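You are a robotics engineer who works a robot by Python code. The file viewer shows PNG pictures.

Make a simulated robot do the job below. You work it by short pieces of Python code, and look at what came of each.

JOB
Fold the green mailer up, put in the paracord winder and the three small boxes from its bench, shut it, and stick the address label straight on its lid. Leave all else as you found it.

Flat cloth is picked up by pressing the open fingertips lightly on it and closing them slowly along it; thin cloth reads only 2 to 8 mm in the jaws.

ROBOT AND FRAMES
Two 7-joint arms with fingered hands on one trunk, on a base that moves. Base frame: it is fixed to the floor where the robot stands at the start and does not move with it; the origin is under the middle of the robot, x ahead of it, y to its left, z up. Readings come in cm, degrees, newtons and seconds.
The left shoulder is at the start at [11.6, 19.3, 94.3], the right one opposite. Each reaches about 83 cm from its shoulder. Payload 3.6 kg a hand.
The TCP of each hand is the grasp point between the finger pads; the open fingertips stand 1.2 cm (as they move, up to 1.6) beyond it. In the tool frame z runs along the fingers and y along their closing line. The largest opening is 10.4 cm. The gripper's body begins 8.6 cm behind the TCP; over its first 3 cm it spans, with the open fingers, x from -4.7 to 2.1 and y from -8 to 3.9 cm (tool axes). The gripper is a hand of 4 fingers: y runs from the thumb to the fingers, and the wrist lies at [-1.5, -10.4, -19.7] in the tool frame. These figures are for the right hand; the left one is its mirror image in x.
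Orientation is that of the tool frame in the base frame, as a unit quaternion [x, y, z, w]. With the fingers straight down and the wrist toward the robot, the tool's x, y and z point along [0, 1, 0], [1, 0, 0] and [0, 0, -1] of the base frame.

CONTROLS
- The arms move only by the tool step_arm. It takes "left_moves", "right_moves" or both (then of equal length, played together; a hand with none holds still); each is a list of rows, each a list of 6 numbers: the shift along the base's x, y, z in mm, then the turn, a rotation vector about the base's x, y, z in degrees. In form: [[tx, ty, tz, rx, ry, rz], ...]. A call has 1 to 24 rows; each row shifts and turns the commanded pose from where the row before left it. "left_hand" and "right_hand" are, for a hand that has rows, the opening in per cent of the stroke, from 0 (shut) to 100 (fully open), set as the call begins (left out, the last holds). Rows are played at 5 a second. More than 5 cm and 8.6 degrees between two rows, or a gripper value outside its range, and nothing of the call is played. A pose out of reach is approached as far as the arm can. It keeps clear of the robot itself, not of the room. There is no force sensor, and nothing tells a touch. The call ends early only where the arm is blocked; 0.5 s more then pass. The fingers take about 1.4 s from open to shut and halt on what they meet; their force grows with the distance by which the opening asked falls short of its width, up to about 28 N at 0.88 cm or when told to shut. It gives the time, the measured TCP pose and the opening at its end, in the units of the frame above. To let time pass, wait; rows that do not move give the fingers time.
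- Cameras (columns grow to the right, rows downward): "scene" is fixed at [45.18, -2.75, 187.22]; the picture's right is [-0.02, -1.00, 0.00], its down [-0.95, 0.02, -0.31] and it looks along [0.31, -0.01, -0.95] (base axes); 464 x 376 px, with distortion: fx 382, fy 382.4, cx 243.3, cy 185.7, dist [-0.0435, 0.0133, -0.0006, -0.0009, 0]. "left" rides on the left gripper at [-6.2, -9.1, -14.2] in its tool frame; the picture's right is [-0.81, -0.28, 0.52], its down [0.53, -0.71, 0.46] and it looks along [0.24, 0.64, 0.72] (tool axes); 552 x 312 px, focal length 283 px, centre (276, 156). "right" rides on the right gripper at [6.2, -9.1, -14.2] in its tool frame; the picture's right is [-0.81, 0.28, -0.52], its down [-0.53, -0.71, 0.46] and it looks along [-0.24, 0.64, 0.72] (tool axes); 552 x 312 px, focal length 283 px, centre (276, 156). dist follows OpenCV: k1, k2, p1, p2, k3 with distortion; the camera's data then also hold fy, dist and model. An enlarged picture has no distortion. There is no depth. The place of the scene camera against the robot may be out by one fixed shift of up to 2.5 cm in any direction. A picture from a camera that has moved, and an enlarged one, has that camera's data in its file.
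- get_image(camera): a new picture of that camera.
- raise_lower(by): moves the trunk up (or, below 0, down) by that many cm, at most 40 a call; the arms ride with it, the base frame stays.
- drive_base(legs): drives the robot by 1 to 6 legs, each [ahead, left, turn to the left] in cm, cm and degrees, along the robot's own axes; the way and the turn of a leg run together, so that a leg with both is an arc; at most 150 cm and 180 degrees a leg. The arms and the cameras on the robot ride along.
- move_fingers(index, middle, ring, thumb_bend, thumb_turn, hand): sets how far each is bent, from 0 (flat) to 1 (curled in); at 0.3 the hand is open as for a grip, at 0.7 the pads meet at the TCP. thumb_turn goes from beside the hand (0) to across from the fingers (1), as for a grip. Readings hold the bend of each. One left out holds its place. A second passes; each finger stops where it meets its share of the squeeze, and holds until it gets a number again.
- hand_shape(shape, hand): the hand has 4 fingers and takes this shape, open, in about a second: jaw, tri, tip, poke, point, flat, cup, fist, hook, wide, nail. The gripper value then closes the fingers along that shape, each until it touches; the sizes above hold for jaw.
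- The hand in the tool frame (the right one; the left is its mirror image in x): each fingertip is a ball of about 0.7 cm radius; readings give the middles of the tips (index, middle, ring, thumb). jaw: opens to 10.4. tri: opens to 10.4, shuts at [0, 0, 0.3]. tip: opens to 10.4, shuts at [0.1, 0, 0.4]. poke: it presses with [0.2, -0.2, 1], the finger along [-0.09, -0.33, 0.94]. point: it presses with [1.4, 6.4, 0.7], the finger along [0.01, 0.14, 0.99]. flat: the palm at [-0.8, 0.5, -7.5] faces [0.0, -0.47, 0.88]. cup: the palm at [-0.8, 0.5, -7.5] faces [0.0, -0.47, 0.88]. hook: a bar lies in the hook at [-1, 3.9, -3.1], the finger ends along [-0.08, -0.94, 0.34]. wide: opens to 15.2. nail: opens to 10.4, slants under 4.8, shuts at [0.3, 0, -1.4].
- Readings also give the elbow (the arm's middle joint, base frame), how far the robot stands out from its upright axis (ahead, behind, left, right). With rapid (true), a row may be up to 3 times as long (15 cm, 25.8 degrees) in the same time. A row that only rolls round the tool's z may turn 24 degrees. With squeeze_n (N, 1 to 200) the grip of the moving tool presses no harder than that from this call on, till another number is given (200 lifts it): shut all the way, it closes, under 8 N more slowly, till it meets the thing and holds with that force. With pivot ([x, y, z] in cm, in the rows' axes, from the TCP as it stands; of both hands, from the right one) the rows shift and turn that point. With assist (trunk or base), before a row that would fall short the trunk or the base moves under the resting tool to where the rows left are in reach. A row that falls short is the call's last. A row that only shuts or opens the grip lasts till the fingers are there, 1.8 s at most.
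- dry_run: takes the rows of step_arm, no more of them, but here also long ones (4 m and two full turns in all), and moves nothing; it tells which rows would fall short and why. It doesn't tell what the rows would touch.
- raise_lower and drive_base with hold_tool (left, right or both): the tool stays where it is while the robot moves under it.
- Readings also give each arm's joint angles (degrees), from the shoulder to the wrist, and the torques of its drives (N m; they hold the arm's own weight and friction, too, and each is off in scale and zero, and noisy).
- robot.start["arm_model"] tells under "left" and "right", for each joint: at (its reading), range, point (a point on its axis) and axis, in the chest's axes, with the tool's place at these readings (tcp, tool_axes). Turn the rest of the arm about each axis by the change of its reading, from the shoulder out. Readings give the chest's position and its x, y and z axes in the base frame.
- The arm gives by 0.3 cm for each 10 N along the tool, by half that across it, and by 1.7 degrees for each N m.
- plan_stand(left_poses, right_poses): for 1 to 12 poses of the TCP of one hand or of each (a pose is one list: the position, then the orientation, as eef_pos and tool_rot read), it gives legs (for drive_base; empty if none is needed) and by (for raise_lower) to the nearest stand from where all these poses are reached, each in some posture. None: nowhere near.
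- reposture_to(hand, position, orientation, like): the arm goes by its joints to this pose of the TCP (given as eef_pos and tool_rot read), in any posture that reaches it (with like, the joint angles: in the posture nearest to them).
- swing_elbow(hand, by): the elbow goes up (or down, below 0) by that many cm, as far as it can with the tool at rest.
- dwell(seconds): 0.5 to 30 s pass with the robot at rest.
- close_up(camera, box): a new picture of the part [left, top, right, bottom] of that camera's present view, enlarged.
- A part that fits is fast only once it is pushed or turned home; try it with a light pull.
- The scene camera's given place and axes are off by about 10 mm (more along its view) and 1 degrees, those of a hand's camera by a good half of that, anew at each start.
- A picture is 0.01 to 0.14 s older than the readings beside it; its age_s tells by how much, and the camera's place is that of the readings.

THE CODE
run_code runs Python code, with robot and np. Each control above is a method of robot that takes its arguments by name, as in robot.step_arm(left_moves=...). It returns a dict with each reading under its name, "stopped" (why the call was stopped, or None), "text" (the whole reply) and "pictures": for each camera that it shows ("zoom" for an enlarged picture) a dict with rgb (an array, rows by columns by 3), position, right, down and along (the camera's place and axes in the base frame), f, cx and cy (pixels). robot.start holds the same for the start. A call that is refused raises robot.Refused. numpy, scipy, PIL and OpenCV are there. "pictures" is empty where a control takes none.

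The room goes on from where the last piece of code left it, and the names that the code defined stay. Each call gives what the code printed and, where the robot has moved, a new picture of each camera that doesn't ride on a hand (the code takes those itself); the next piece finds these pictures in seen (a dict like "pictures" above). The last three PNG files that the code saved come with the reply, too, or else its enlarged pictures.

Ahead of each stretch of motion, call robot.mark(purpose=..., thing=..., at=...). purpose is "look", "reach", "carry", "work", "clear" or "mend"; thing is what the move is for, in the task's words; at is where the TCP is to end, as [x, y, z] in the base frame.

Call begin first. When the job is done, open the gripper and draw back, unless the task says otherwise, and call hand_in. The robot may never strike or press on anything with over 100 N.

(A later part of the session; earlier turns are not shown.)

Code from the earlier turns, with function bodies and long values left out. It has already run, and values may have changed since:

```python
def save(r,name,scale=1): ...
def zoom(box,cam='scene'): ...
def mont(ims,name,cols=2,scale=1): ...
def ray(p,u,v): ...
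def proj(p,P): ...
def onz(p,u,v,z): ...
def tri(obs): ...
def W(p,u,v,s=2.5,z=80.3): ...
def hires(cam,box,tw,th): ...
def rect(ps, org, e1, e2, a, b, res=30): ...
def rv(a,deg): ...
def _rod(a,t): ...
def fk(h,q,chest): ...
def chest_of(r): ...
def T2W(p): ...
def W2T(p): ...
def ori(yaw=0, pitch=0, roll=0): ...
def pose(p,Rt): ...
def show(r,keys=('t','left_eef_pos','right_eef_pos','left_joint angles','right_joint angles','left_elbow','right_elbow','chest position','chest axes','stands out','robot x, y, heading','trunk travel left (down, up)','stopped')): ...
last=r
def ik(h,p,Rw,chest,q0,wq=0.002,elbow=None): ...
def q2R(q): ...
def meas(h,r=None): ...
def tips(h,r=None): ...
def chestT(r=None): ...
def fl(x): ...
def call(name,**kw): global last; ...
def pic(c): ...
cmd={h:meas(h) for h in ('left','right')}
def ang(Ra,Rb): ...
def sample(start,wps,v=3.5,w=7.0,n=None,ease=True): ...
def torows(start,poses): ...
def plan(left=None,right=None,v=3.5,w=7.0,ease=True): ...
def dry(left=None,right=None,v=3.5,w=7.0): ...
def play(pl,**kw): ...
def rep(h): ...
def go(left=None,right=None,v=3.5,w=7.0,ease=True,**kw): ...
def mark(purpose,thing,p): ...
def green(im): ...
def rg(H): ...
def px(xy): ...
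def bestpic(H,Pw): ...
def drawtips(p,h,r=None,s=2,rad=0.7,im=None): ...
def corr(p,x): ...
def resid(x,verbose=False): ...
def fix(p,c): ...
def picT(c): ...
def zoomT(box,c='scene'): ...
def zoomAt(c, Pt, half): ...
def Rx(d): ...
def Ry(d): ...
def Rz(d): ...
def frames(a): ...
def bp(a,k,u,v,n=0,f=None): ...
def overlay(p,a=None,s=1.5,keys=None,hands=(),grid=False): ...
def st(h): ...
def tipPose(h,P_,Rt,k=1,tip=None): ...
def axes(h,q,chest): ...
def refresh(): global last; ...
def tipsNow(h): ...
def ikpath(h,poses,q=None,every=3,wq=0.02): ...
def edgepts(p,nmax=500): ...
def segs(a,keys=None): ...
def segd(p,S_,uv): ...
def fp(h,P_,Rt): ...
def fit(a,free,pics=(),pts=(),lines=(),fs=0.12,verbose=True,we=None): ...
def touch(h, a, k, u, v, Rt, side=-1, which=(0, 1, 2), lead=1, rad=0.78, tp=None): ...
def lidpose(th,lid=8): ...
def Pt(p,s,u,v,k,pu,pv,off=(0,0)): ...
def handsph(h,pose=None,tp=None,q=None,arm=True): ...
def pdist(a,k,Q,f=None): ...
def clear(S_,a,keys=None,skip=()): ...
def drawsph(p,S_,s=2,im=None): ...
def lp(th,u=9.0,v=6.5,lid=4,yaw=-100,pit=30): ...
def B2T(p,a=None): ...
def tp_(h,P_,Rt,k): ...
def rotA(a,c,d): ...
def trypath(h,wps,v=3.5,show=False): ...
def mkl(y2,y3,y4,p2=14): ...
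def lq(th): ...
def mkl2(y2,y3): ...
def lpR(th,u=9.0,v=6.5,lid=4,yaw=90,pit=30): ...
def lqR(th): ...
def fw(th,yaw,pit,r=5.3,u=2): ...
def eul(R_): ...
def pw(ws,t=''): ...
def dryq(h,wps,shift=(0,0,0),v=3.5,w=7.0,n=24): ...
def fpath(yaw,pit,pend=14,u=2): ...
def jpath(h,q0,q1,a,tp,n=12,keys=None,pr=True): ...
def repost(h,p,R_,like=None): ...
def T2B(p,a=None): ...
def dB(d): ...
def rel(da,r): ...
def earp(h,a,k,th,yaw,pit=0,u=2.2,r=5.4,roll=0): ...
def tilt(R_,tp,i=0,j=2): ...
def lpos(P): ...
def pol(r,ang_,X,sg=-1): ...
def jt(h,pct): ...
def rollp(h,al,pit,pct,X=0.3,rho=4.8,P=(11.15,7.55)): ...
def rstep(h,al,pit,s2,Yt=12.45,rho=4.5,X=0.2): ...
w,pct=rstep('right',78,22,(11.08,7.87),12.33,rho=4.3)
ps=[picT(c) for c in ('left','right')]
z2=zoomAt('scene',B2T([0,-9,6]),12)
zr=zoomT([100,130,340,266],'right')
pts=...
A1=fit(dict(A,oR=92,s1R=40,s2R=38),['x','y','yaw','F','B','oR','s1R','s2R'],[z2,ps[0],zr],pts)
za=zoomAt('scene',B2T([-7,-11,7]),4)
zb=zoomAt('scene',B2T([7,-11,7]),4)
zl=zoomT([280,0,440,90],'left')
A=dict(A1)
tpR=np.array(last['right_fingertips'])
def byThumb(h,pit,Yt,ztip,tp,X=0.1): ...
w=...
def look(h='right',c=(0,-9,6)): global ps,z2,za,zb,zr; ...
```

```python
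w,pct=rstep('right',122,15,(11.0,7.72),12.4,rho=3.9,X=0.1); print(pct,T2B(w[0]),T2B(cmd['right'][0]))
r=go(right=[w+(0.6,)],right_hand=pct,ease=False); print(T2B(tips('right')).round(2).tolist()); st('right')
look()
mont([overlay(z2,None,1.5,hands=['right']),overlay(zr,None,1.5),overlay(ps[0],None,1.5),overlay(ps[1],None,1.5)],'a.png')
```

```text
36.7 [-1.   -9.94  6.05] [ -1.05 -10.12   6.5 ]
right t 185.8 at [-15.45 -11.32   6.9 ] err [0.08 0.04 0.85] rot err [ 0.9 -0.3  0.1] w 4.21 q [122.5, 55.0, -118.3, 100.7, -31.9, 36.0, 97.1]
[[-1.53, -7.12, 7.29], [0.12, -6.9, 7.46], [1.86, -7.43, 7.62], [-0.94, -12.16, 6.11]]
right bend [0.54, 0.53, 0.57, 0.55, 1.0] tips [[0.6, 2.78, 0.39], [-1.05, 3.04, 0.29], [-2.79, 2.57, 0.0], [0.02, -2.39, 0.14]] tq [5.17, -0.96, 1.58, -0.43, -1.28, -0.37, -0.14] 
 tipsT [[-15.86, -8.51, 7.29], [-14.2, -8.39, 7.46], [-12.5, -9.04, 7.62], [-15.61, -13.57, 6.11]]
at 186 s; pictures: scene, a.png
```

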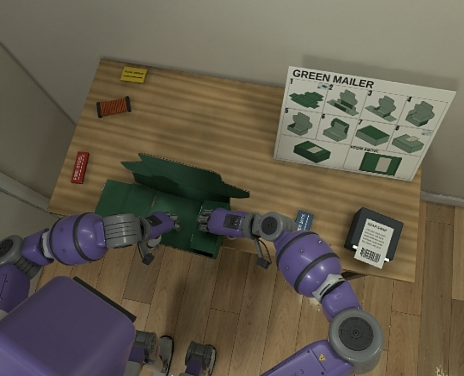

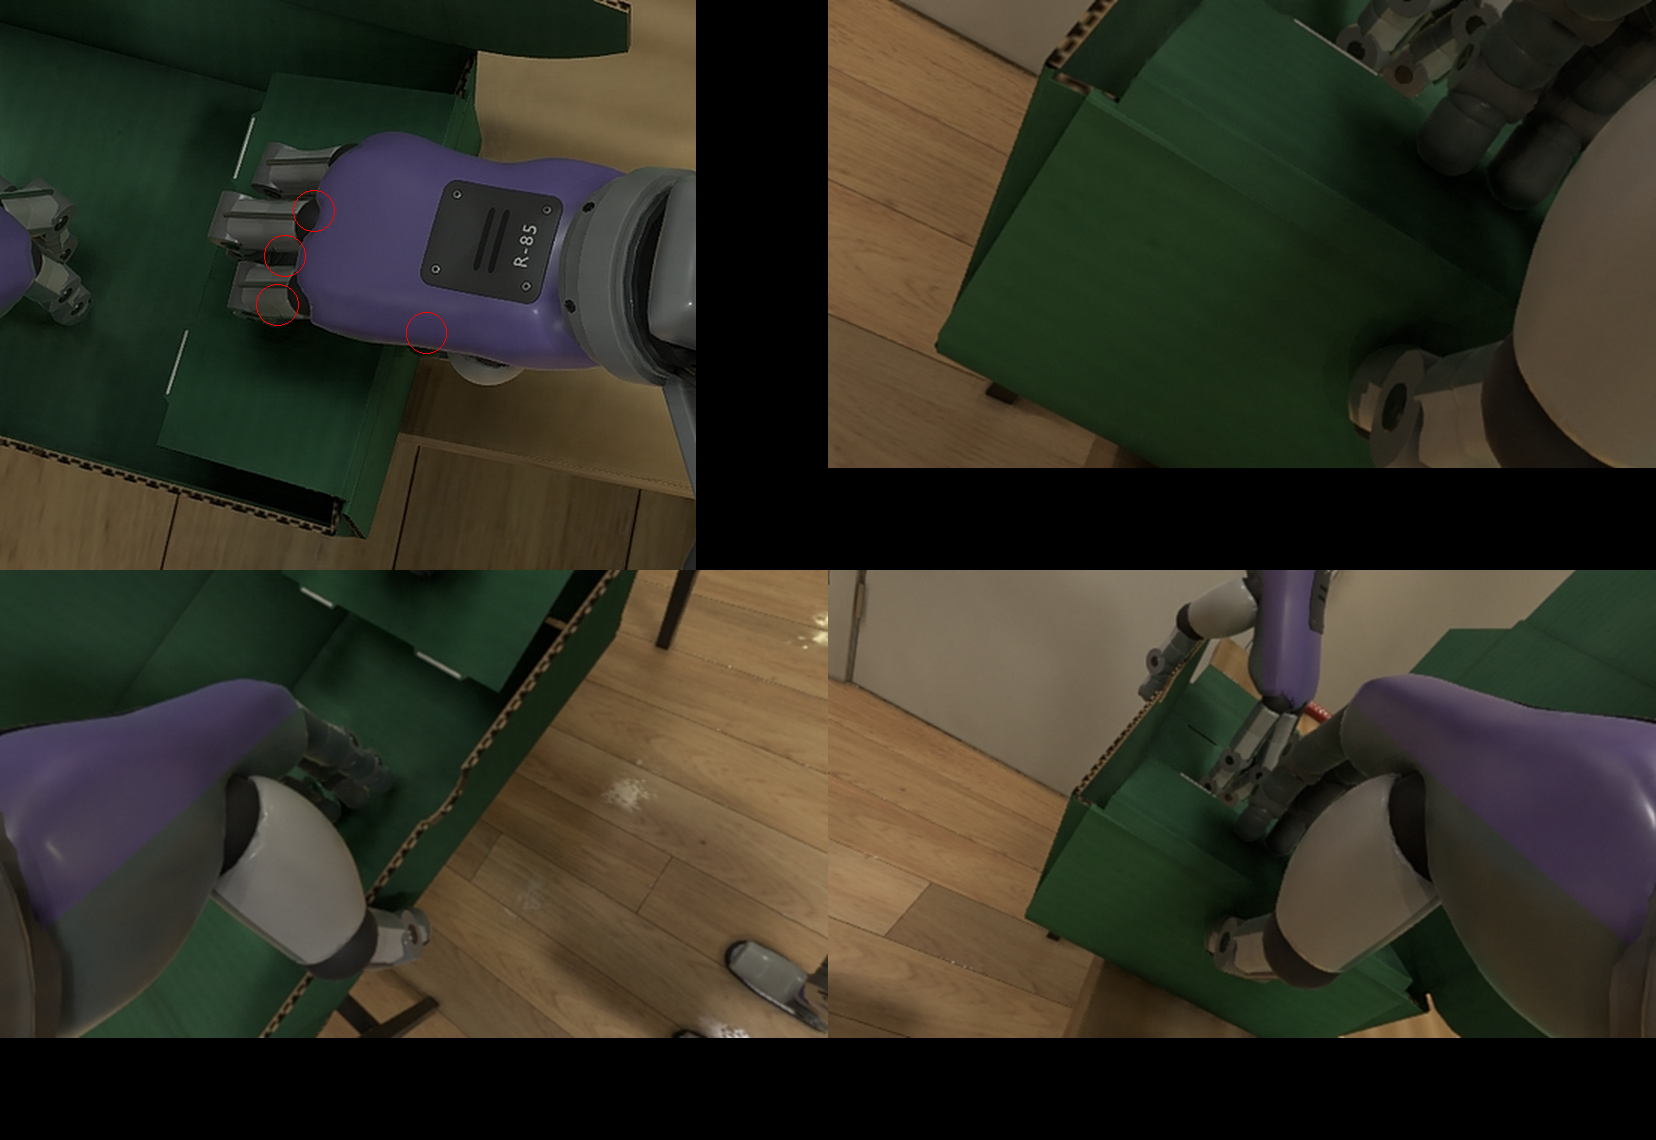

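```python
pts=[Pt(z2,1.5,157,445,'iR',-6.82,7.05),Pt(z2,1.5,272,73,'iR',6.82,7.05),Pt(ps[0],1.5,500,121,'iR',-6.82,7.05),Pt(z2,1.5,365,537,'oR',-7.52,0),Pt(zr,1.5,110,348,'oR',-7.52,0),Pt(zr,1.5,260,88,'oR',-7.52,7.4),Pt(zr,1.5,218,66,'F',-11.28,7.2)]
A1=fit(dict(A,oR=90,s1R=54,s2R=54),['x','y','yaw','F','B','oR','s1R','s2R'],[z2,ps[0],zr],pts)
za=zoomAt('scene',B2T([-7,-11,7]),3); zb=zoomAt('scene',B2T([7,-11,7]),3); zf=zoomT([150,135,230,180],'right'); zk=zoomT([330,235,430,292],'right')
mont([overlay(za,None,1.3),overlay(zb,None,1.3),overlay(zf,None,1.3),overlay(zk,None,1.3),overlay(zf,A1,1.3),overlay(zk,A1,1.3)],'a.png')
```

```text
{'x': -13.85, 'y': -1.5, 'yaw': -3.63, 'F': 83.53, 'B': 77.83, 'oR': 92.88, 's1R': 66.48, 's2R': 45.67} median res 0.021 n 914
at 186 s; pictures: a.png
```

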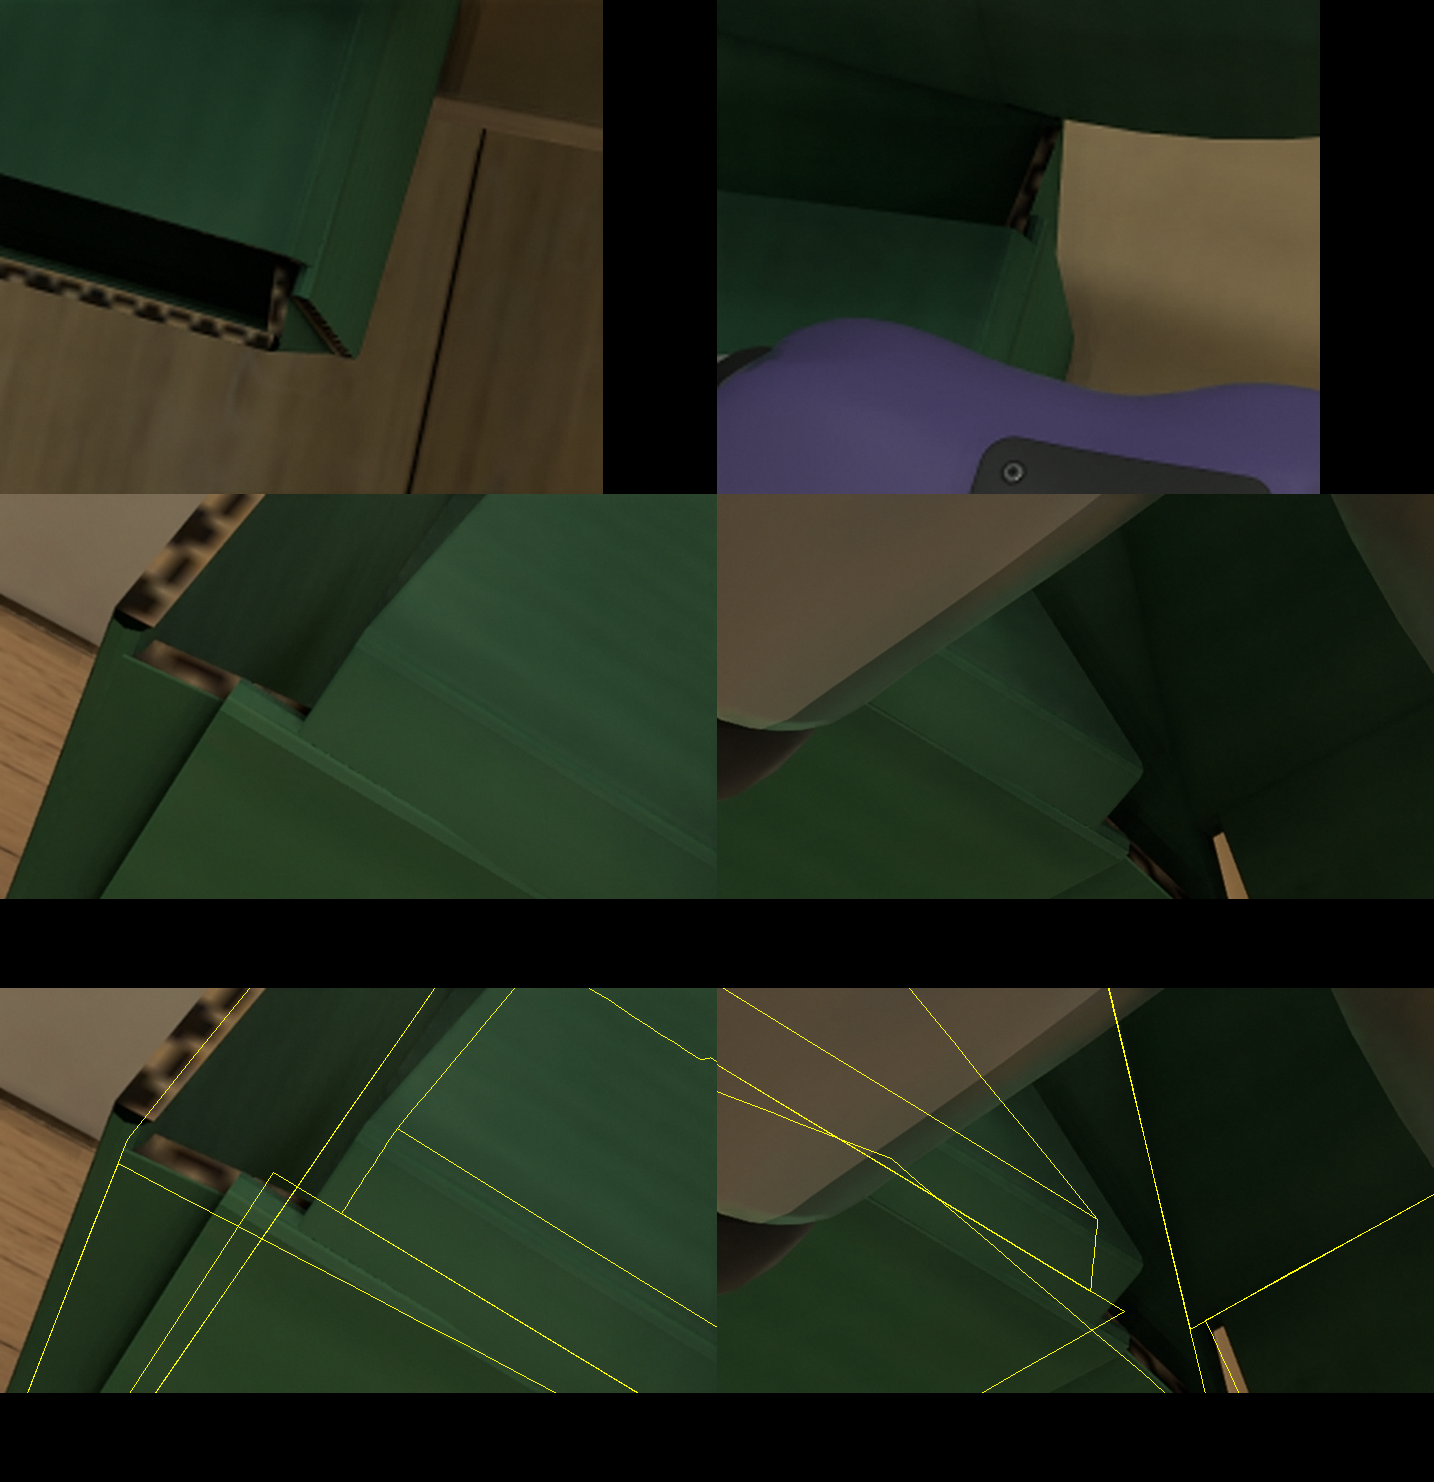

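```python
A=dict(A1,eFR=80,eBR=78)
Arest=dict(A,oR=55,s1R=25,s2R=35)
J=jt('right',45)
def jp(h,P,yaw,pit,pct,k=1,roll=0):
    R_=ori(A['yaw']+yaw,pit,roll); return B2T(P)-R_@jt(h,pct)[k],R_
out=[jp('right',[0.1,-7.0,9.7],90,20,45)+(1.8,),jp('right',[0.1,-10.8,12.3],90,24,45)+(2.2,),jp('right',[1,-15.8,13.2],90,24,45)+(2.8,),jp('right',[4,-20.5,12],92,20,45),jp('right',[12.5,-20.5,8],98,15,45),jp('right',[12.6,-15,5.5],100,14,45),jp('right',[11.8,-9.3,4.6],100,14,45)+(2.5,)]
Rb=ori(A['yaw']+100,14)
push=[touch('right',dict(A,B=b),'B',-9.0,4.7,Rb,rad=0.85,tp=J)+(0.6,) for b in (78,91)]
for p,R_ in sample(cmd['right'],out+push): print(T2B(p+R_@J[1]).round(1),clear(handsph('right',(p,R_),J,arm=False),Arest)[:3])
print(clear(handsph('right',push[-1][:2],J,arm=False),dict(Arest,B=91,lid=8))[:4])
print(dryq('right',out+push)); Q=trypath('right',out+push)
```

```text
[ 0.1 -6.9  7.4] [(-0.7, 'iR', 'thumb'), (-0.3, 'eFR', 'thumb'), (1.1, 'sR', 'thumb')]
[ 0.1 -7.   9.3] [(-0.4, 'iR', 'thumb'), (0.6, 'eFR', 'thumb'), (2.0, 'sR', 'thumb')]
[ 0.1 -8.5 10.7] [(-0.4, 'iR', 'thumb'), (1.7, 'sR', 'thumb'), (2.1, 'oR', 'thumb')]
[  0.1 -10.4  12. ] [(0.7, 'iR', 'thumb'), (2.2, 'sR', 'thumb'), (2.8, 'oR', 'thumb')]
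[  0.5 -12.8  12.7] [(-0.7, 'iR', 'f2'), (3.7, 'sR', 'thumb'), (4.3, 'oR', 'thumb')]
[  0.9 -15.5  13.1] [(1.6, 'iR', 'f1'), (4.3, 'dR', 'f2'), (5.7, 'sR', 'f1')]
[  2.6 -18.3  12.6] [(3.2, 'dR', 'f2'), (3.9, 'iR', 'f1'), (5.6, 'sR', 'f1')]
[  4.6 -20.5  11.7] [(3.1, 'dR', 'f2'), (5.6, 'iR', 'f1'), (6.0, 'sR', 'f1')]
[  7.7 -20.5  10.3] [(2.0, 'dR', 'f1'), (5.0, 'iR', 'f1'), (5.1, 'sR', 'f1')]
[ 10.7 -20.5   8.8] [(2.5, 'dR', 'f1'), (4.9, 'iR', 'f0'), (4.9, 'sR', 'f0')]
[ 12.5 -19.2   7.4] [(2.9, 'dR', 'f0'), (4.4, 'oR', 'f0'), (4.5, 'iR', 'f0')]
[ 12.6 -16.    6. ] [(1.4, 'dR', 'f0'), (2.7, 'oR', 'f0'), (3.0, 'iR', 'f0')]
[ 12.4 -13.4   5.2] [(0.8, 'dR', 'f0'), (2.1, 'B', 'f0'), (2.1, 'eBR', 'f0')]
[ 12.  -10.9   4.9] [(0.4, 'dR', 'f0'), (0.5, 'B', 'f0'), (0.5, 'eBR', 'f0')]
[11.6 -9.2  4.5] [(0.0, 'lid', 'f0'), (0.1, 'B', 'f0'), (0.2, 'dR', 'f0')]
[11.1 -9.1  4.3] [(-0.5, 'lid', 'f0'), (-0.3, 'B', 'f0'), (-0.3, 'dR', 'f0')]
[10.6 -9.   4.3] [(-0.9, 'lid', 'f0'), (-0.8, 'B', 'f0'), (-0.7, 'dR', 'f0')]
[10.2 -9.   4.6] [(-1.1, 'dR', 'palm'), (-0.7, 'B', 'f0'), (-0.7, 'lid', 'f0')]
[ 9.9 -9.   4.8] [(-1.3, 'dR', 'palm'), (-0.5, 'B', 'f0'), (-0.4, 'lid', 'f0')]
[(-0.0, 'B', 'f0'), (0.0, 'lid', 'f0'), (0.4, 'dR', 'f0'), (0.4, 'iR', 'palm')]
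every row is in reach
right n 19 maxerr 0.1 at 10 maxstep [ 3. 10.  3. 18.  2.  8.  4.] min [ 109.   30. -117.   30.  -31.   37.   71.] max [ 122.   67. -105.  101.  -24.   87.   97.] end [ 110.   35. -105.   54.  -29.   68.   81.]
at 186 s; pictures: scene
```

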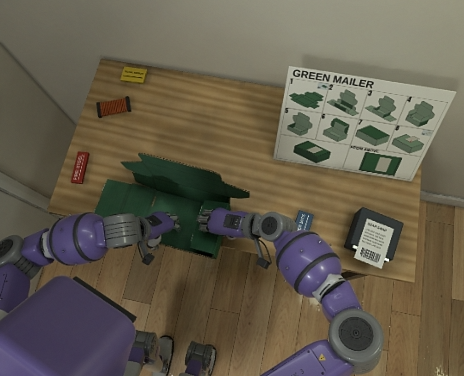

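```python
mark('mend','green mailer: back wall upright',push[-1][0])
r=go(right=out[:4],right_hand=45); rep('left')
ps=[picT(c) for c in ('left','right')]
z=zoomAt('scene',[-13,-9,4],18)
A1=fit(Arest,['x','y','yaw','F','B','oR','s2R','eFR','eBR'],[z,ps[0],ps[1]])
mont([overlay(z,A1,1.5,hands=['left','right']),overlay(z,None,1.5),overlay(ps[0],A1,1.5),overlay(ps[1],A1,1.5)],'a.png')
```

```text
right t 188.0 at [-12.41 -25.21  11.29] err [-0.06  0.01 -0.05] rot err [ 0.2 -0.1  0. ] w 4.68 q [119.4, 62.9, -109.7, 77.9, -24.1, 67.0, 82.0]
left t 188.0 at [-20.71   2.93   3.23] err [ 0.2  -0.06  0.74] rot err [-0.6 -2.1 -0.1] w 5.82 q [75.8, 30.9, -61.4, 117.2, 48.0, -91.5, 42.9]
{'x': -13.65, 'y': -1.53, 'yaw': -3.53, 'F': 86.32, 'B': 76.87, 'oR': 46.08, 's2R': 49.88, 'eFR': 80.27, 'eBR': 80.86} median res 0.035 n 752
at 188 s; pictures: scene, a.png
```

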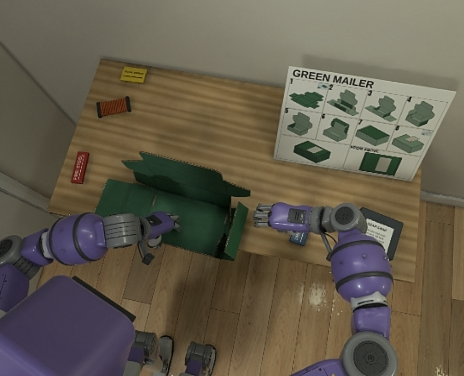

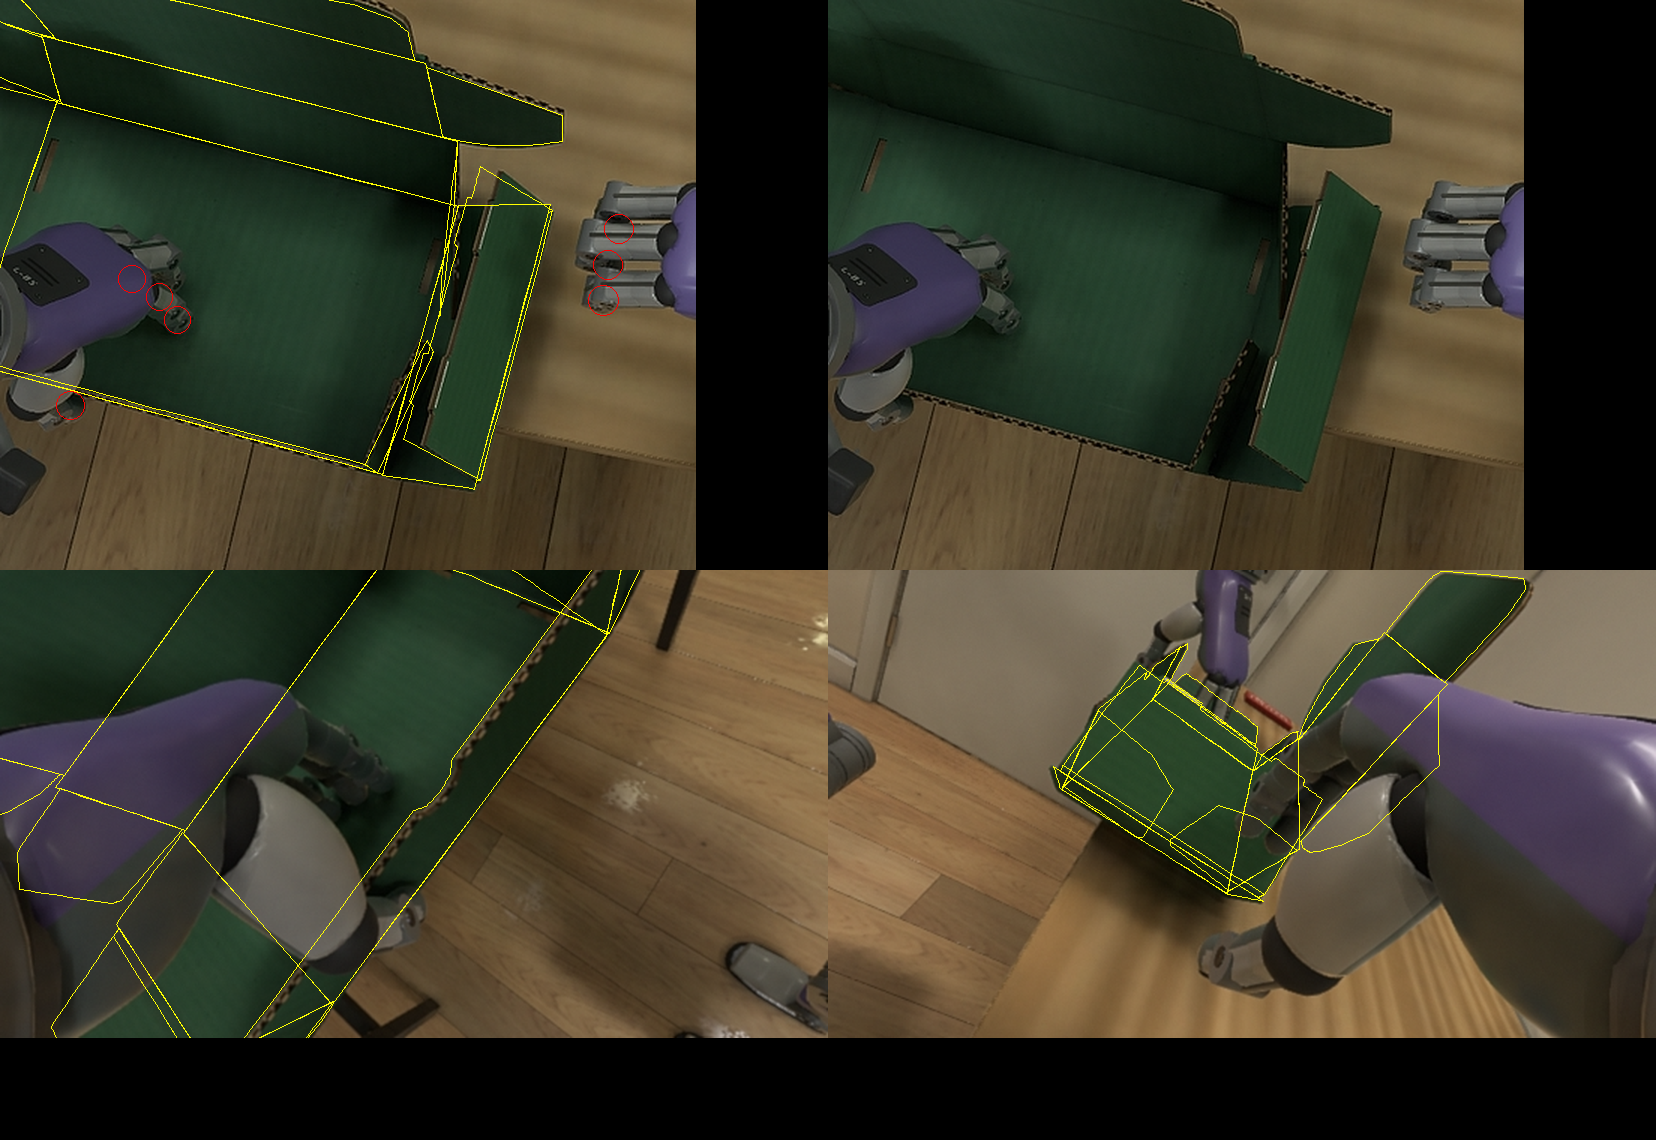

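```python
A=dict(A1,s2R=43); st('left')
out2=[jp('right',[11.8,-20.5,8],97,14,45),jp('right',[12.6,-15,5.5],100,14,45),jp('right',[12.0,-9.3,4.6],100,14,45)+(2.5,)]
Rb=ori(A['yaw']+100,14)
push=[touch('right',dict(A,B=b),'B',-9.0,4.7,Rb,rad=0.85,tp=J)+(0.6,) for b in (78,91)]
print(clear(handsph('right',push[-1][:2],J,arm=False),dict(A,B=91,lid=10))[:4])
t=dryq('right',out2+push); print(t)
if t.startswith('every'):
    r=go(right=out2+push); rep('left')
    ps=[picT(c) for c in ('left','right')]
    z=zoomAt('scene',[-11,-7,4],18)
    A1=fit(dict(A,B=89,lid=12),['x','y','yaw','F','B','lid','oR','s2R','eFR','eBR','dR'],[z,ps[0],ps[1]])
    mont([overlay(z,A1,1.5,hands=['left','right']),overlay(z,None,1.5),overlay(ps[0],A1,1.5),overlay(ps[1],A1,1.5)],'a.png')
```

```text
left bend [0.31, 0.28, 0.3, 0.57, 1.0] tips [[-0.54, 5.92, 0.33], [1.09, 6.25, 0.33], [2.8, 5.92, 0.03], [-0.13, -1.41, -0.08]] tq [4.96, 2.52, 2.54, -0.67, -0.21, 0.45, 0.0] 
 tipsT [[-16.15, -0.26, 1.12], [-15.11, 1.02, 0.91], [-14.5, 2.66, 1.19], [-21.92, 3.46, 3.75]]
[(-0.0, 'B', 'f0'), (0.0, 'lid', 'f0'), (0.5, 'dR', 'f0'), (1.0, 'iR', 'palm')]
every row is in reach
right t 190.8 at [ -4.97 -14.31   4.37] err [ 0.09  0.01 -0.07] rot err [-0.1 -0.  -0.3] w 4.54 q [112.9, 34.0, -111.9, 53.3, -22.7, 67.0, 78.4]
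left t 190.8 at [-20.7    2.92   3.23] err [ 0.21 -0.07  0.74] rot err [-0.6 -2.1 -0.1] w 5.81 q [76.0, 30.9, -61.3, 117.4, 48.1, -91.7, 43.0]
{'x': -13.61, 'y': -1.42, 'yaw': -3.71, 'F': 86.41, 'B': 87.92, 'lid': 13.67, 'oR': 43.05, 's2R': 40.17, 'eFR': 78.68, 'eBR': 80.86, 'dR': -2.21} median res 0.027 n 900
at 191 s; pictures: scene, a.png
```

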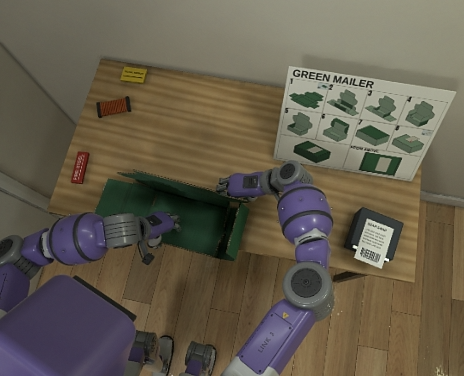

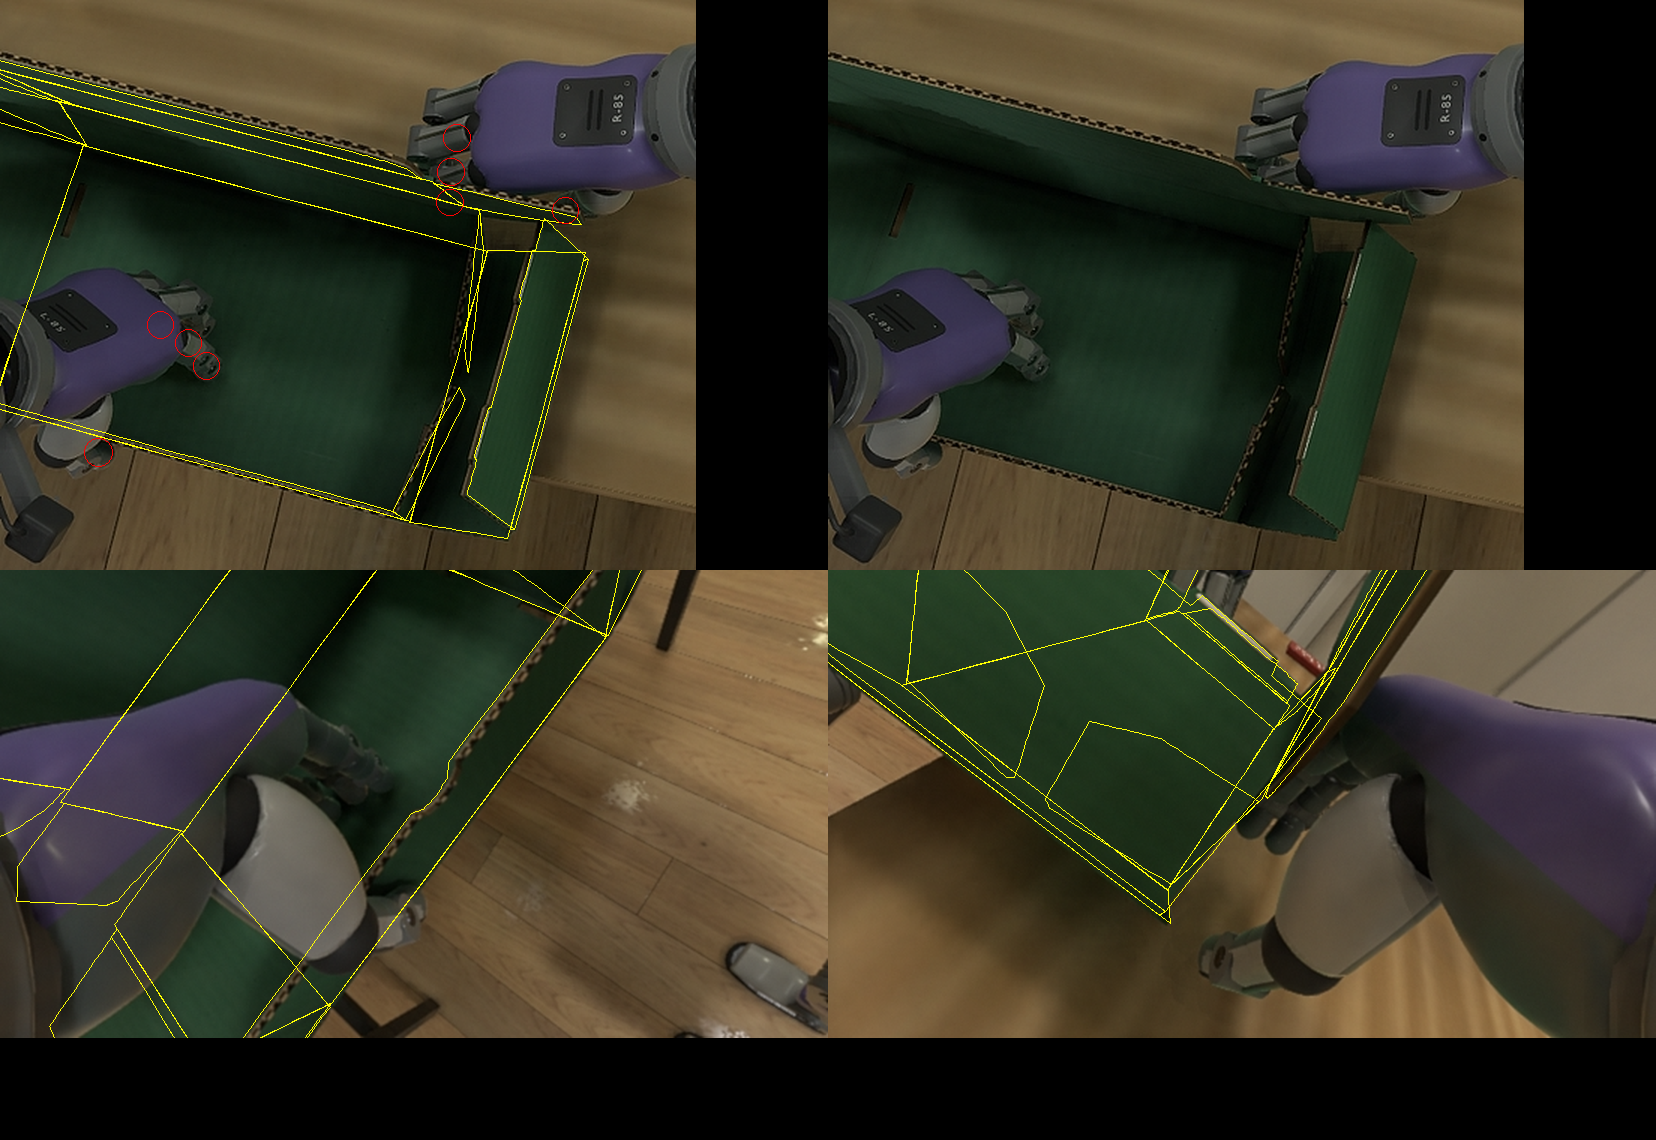

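```python
A=dict(A1)
c0,Rc=cmd['right']
wps=[(c0+dB([-0.35,0,0]),Rc,0.25),(c0+dB([-0.36,0,0]),Rc,0.004),(c0+dB([1.2,-1.0,0.2]),Rc,0.9),jp('right',[11.6,-15,5.5],100,14,45),jp('right',[11.0,-20.8,8],97,14,45),jp('right',[3.5,-20.5,11],92,22,45),jp('right',[0.2,-17.3,11.2],90,30,45)]
t=dryq('right',wps); print(t)
for p,R_ in sample(cmd['right'],wps)[5:]: print(T2B(p+R_@J[1]).round(1),clear(handsph('right',(p,R_),J,arm=False),A)[:2])
if t.startswith('every'):
    mark('reach','green mailer: right inner wall',wps[-1][0])
    r=go(right=wps); rep('left')
    ps=[picT(c) for c in ('left','right')]
    z=zoomAt('scene',[-11,-7,4],18)
    A1=fit(dict(A,B=85,lid=14),['x','y','yaw','F','B','lid','oR','s2R','eFR','eBR','dR'],[z,ps[0],ps[1]])
    mont([overlay(z,A1,1.5,hands=['left','right']),overlay(z,None,1.5),overlay(ps[0],A1,1.5),overlay(ps[1],A1,1.5)],'a.png')
```

```text
every row is in reach
[10.7 -9.8  4.9] [(0.4, 'B', 'f0'), (0.4, 'lid', 'f0')]
[ 11.3 -11.8   5.2] [(1.0, 'dR', 'f0'), (1.1, 'B', 'f0')]
[ 11.6 -15.2   5.6] [(1.7, 'dR', 'f0'), (1.9, 'iR', 'f0')]
[ 11.3 -18.4   7. ] [(2.4, 'iR', 'f0'), (2.4, 'sR', 'f0')]
[ 10.2 -20.8   8.3] [(3.6, 'dR', 'f1'), (4.0, 'iR', 'f0')]
[  7.1 -20.6   9.6] [(2.1, 'dR', 'f1'), (3.8, 'iR', 'f1')]
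[  3.9 -20.5  10.8] [(2.9, 'dR', 'f2'), (4.1, 'iR', 'f1')]
[  1.4 -18.5  11.1] [(2.2, 'iR', 'f1'), (2.7, 'dR', 'f2')]
[  0.2 -17.3  11.2] [(1.1, 'iR', 'f1'), (3.3, 'dR', 'f2')]
right t 194.2 at [-15.58 -21.61  10.29] err [ 0.23 -0.11  0.27] rot err [-0.1 -0.2 -0.3] w 4.62 q [112.3, 67.8, -107.6, 88.0, -15.5, 59.3, 75.4]
left t 194.2 at [-20.78   2.83   3.25] err [ 0.13 -0.16  0.76] rot err [-0.8 -2.   0. ] w 5.71 q [75.6, 30.9, -61.5, 117.0, 47.9, -91.2, 42.8]
{'x': -13.61, 'y': -1.46, 'yaw': -3.69, 'F': 86.5, 'B': 84.03, 'lid': 13.89, 'oR': 43.66, 's2R': 39.03, 'eFR': 80.3, 'eBR': 80.86, 'dR': 0.78} median res 0.027 n 671
at 194 s; pictures: scene, a.png
```

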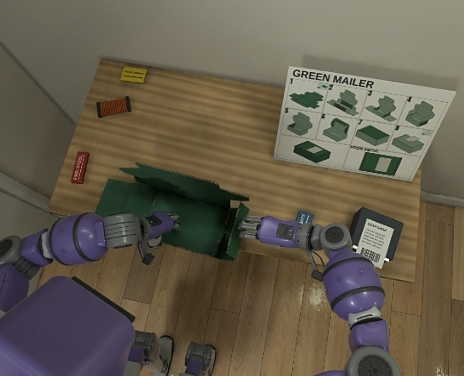

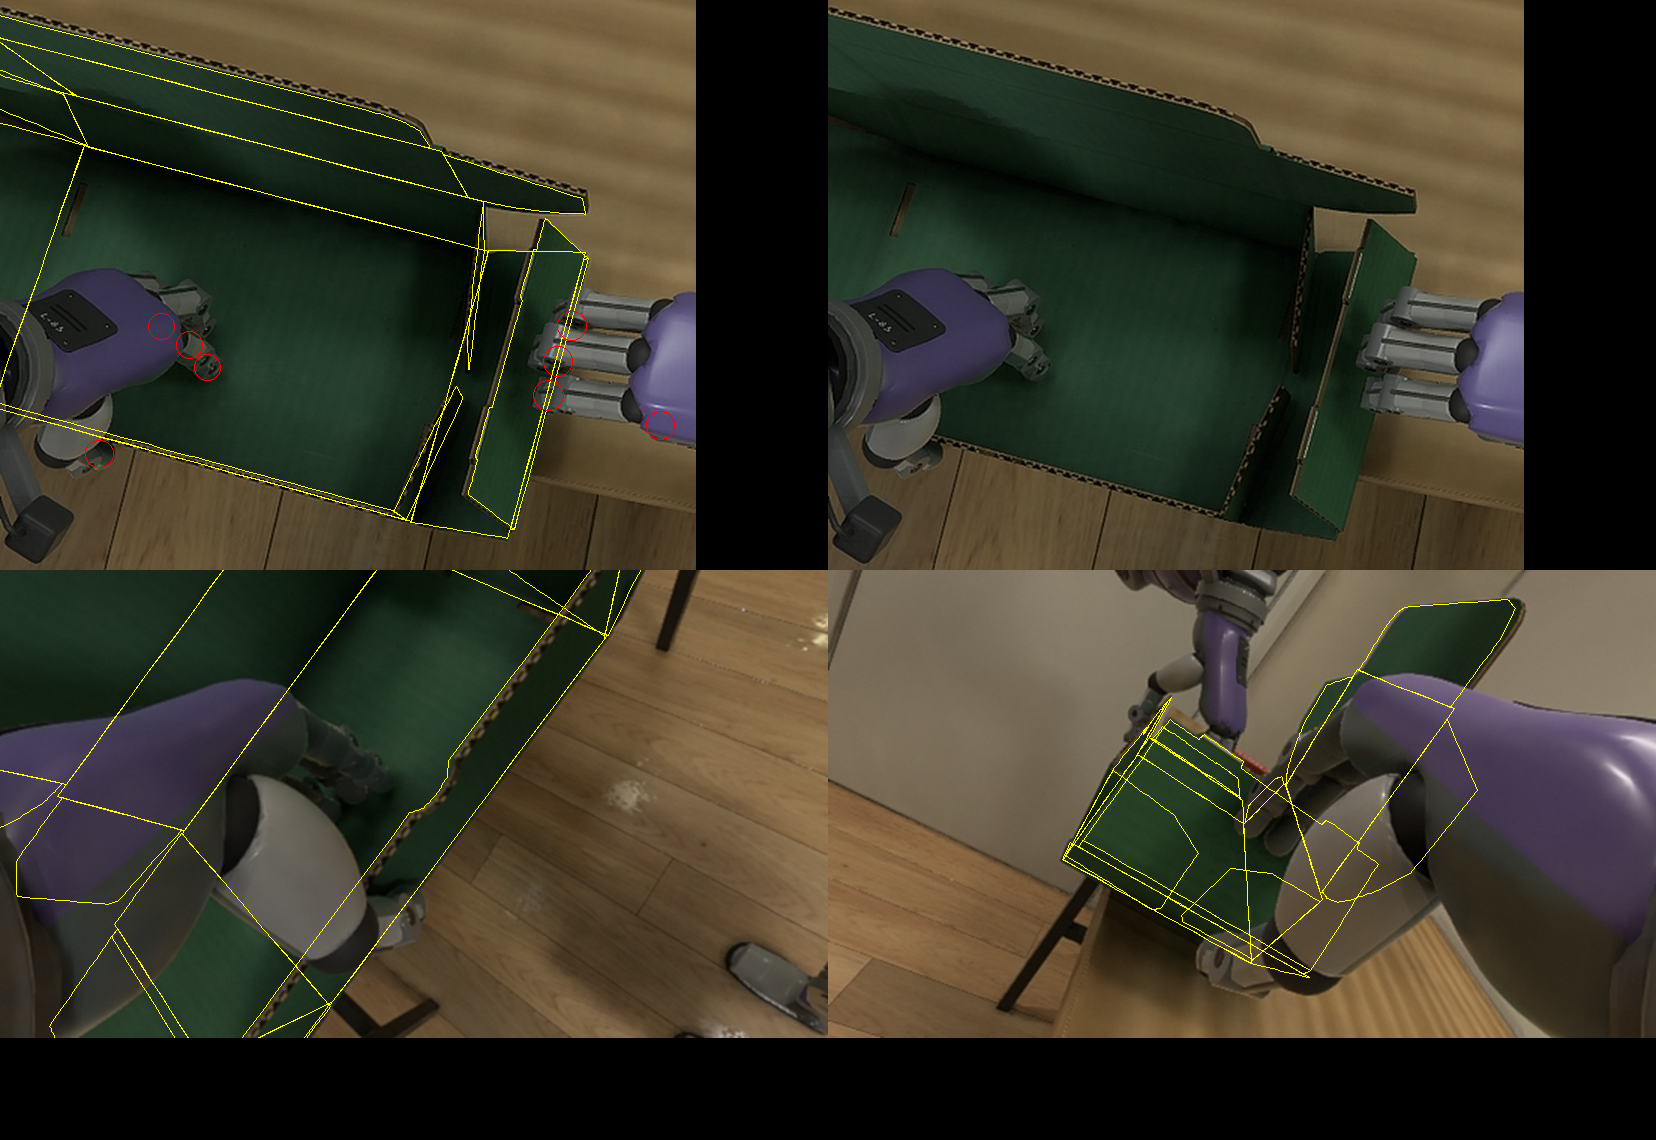

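```python
A=dict(A1)
def tw(h,Y,z_,pit,pct,X=0.1):
    sg=-1 if h=='right' else 1; return jp(h,[X,sg*Y,z_],-sg*90,pit,pct)
wps=[tw('right',14.6,11.3,36,50)+(1.8,),tw('right',10.6,10.8,40,50)+(1.6,),tw('right',8.05,9.8,38,50)+(1.4,),tw('right',6.5,8.5,29,50)+(1.0,),tw('right',6.36,7.0,26,50)+(0.8,)]
for w in wps: print(T2B(w[0]+jt('right',50)@w[1].T)[[1,3]].round(2).tolist())
t=dryq('right',wps); print(t)
if t.startswith('every'):
    mark('work','green mailer: right side wall up, inner wall over',wps[-1][0])
    r=go(right=wps,right_hand=50); print(T2B(tips('right')).round(2).tolist()); st('right'); rep('left')
    look()
    mont([overlay(z2,None,1.5,hands=['right']),overlay(zr,None,1.5),overlay(ps[0],None,1.5),overlay(ps[1],None,1.5)],'a.png')
```

```text
[[0.1, -14.6, 11.3], [-1.0, -20.11, 7.48]]
[[0.1, -10.6, 10.8], [-1.0, -15.83, 6.61]]
[[0.1, -8.05, 9.8], [-1.0, -13.42, 5.79]]
[[0.1, -6.5, 8.5], [-1.0, -12.43, 5.38]]
[[0.1, -6.36, 7.0], [-1.0, -12.45, 4.2]]
every row is in reach
right t 196.7 at [-15.24 -11.06   5.91] err [-0.02 -0.13  0.  ] rot err [-0.2  0.1 -0.1] w 5.21 q [113.1, 55.8, -113.5, 94.9, -16.3, 39.8, 78.7]
[[-1.58, -6.61, 7.01], [0.17, -6.38, 7.03], [1.79, -6.61, 7.36], [-0.95, -12.66, 4.16]]
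right bend [0.5, 0.49, 0.5, 0.5, 1.0] tips [[0.58, 3.25, 0.35], [-1.17, 3.46, 0.43], [-2.79, 3.4, 0.03], [-0.06, -3.44, 0.28]] tq [9.1, 0.29, 8.57, 1.28, 0.61, -0.17, 0.0] 
 tipsT [[-15.61, -7.95, 7.01], [-13.85, -7.84, 7.03], [-12.25, -8.18, 7.36], [-15.37, -14.03, 4.16]]
left t 196.7 at [-20.78   2.84   3.25] err [ 0.13 -0.15  0.76] rot err [-0.6 -2.1 -0.1] w 5.75 q [75.8, 30.9, -61.4, 117.2, 48.0, -91.5, 42.9]
at 197 s; pictures: scene, a.png
```

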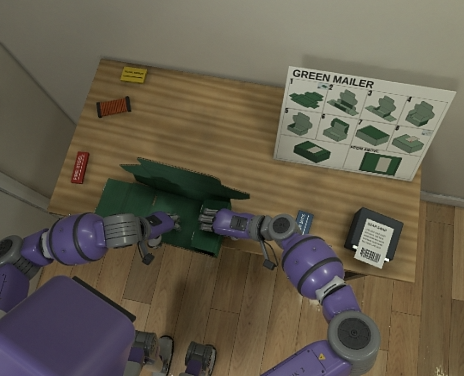

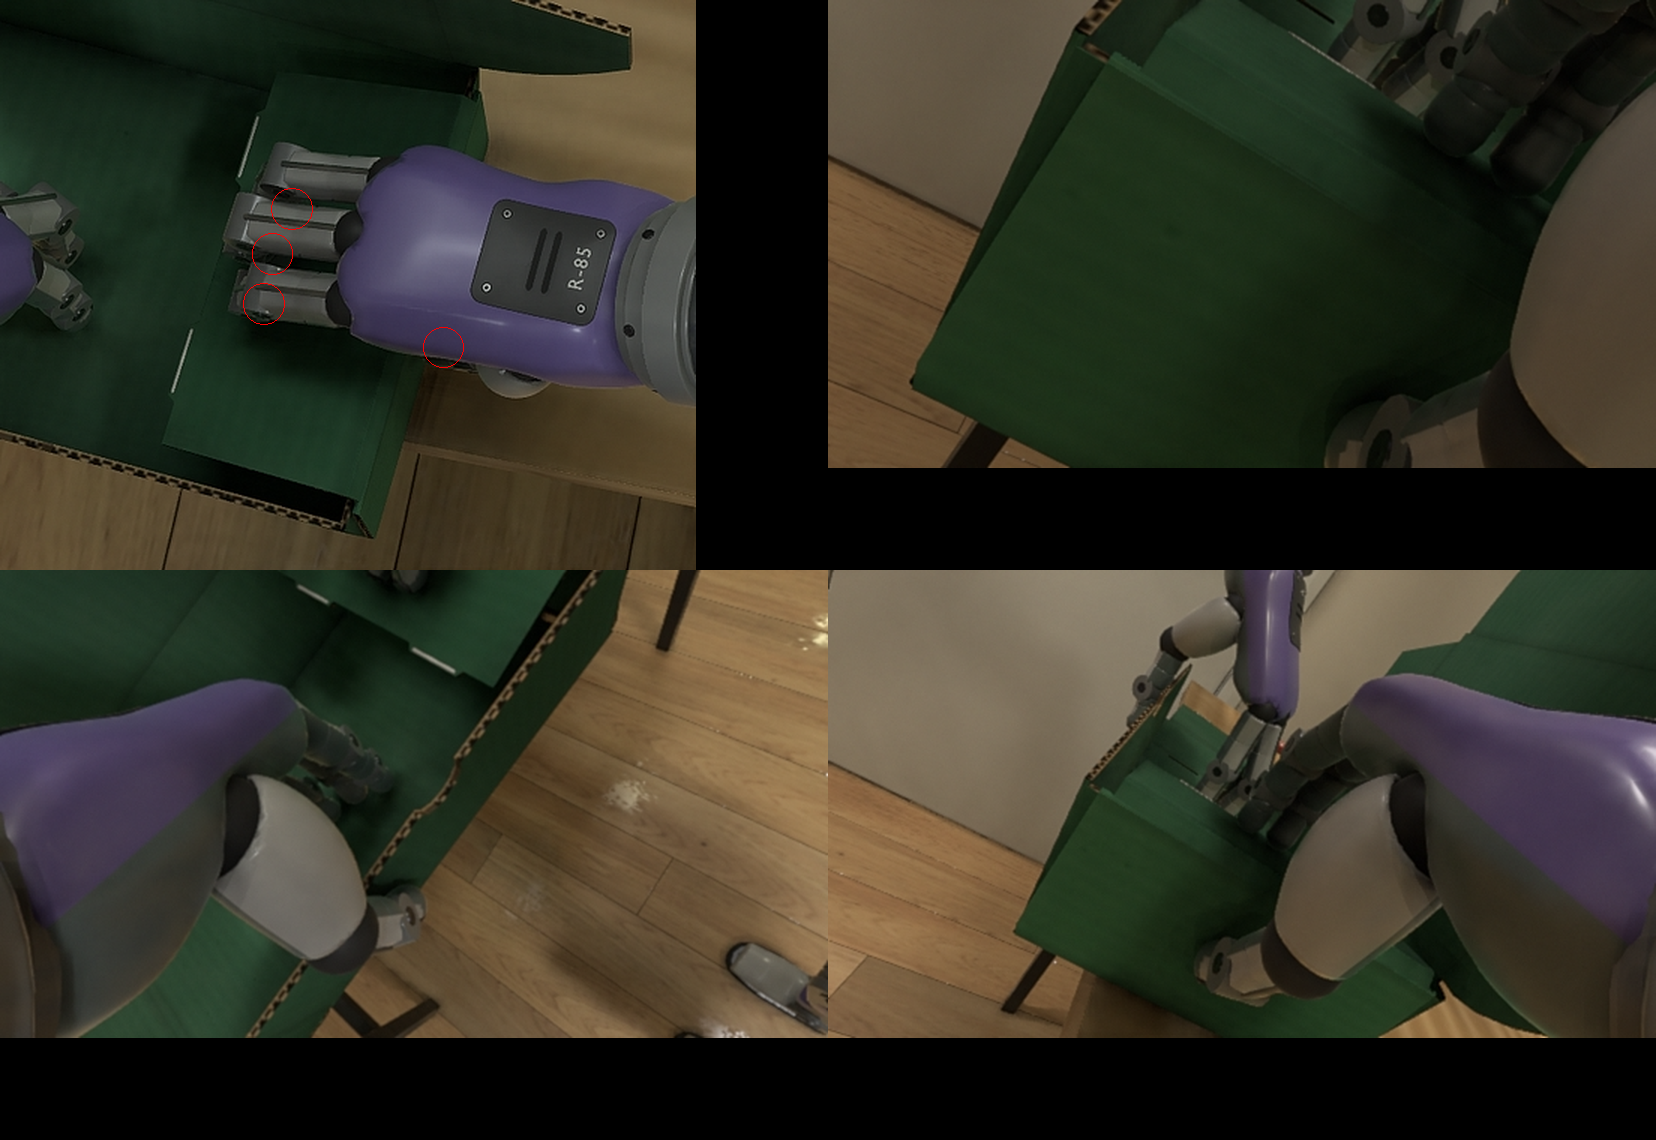

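```python
mark('work','green mailer: roll right inner wall down',B2T([0,-11.2,3.2]))
for al,pt,s2 in ((126,20,(10.98,7.7)),(142,13,(10.93,7.62)),(158,6,(10.9,7.55))):
    w,pct=rstep('right',al,pt,s2,12.3,rho=4.5,X=0.1); print(pct)
    r=go(right=[w+(0.9,)],right_hand=pct,ease=False); print(T2B(tips('right')).round(2).tolist())
    if meas('right')[0][2]-cmd['right'][0][2]>0.4: break
st('right'); rep('left')
look()
mont([overlay(z2,None,1.5,hands=['right']),overlay(zr,None,1.5),overlay(ps[0],None,1.5),overlay(ps[1],None,1.5)],'a.png')
```

```text
41.1
right t 197.4 at [-15.16 -11.09   5.03] err [ 0.07  0.01 -0.08] rot err [ 0.   0.1 -0.1] w 4.72 q [117.9, 53.9, -118.6, 96.7, -21.7, 36.2, 85.0]
[[-1.45, -6.76, 5.66], [0.25, -6.69, 5.65], [1.82, -7.02, 6.02], [-0.94, -12.42, 3.81]]
32.7
right t 198.4 at [-15.18 -11.38   4.44] err [ 0.07 -0.    0.02] rot err [ 0.1  0.  -0.2] w 3.7 q [124.2, 50.8, -125.3, 98.2, -27.4, 33.1, 93.0]
[[-1.45, -7.45, 4.73], [0.22, -7.42, 4.64], [1.9, -7.7, 5.0], [-0.97, -12.32, 3.61]]
22.6
right t 199.4 at [-15.26 -11.97   3.89] err [ 0.02 -0.16 -0.  ] rot err [ 0.3 -0.  -0.5] w 2.63 q [130.5, 46.9, -132.3, 99.8, -32.3, 30.4, 100.8]
[[-1.6, -8.85, 3.79], [0.18, -8.72, 3.77], [1.8, -8.69, 4.13], [-1.05, -12.38, 3.52]]
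right bend [0.63, 0.62, 0.62, 0.6, 1.0] tips [[0.64, 1.72, 0.29], [-1.14, 1.86, 0.32], [-2.76, 1.94, -0.03], [0.06, -1.82, 0.17]] tq [9.62, -3.72, 7.82, 1.34, 0.62, -0.37, 0.11] 
 tipsT [[-15.77, -10.18, 3.79], [-13.99, -10.17, 3.77], [-12.37, -10.25, 4.13], [-15.45, -13.75, 3.52]]
left t 199.4 at [-20.78   2.81   3.26] err [ 0.13 -0.18  0.77] rot err [-0.7 -2.   0.2] w 5.73 q [75.8, 30.9, -61.4, 117.2, 48.0, -91.5, 42.9]
at 200 s; pictures: scene, a.png
```

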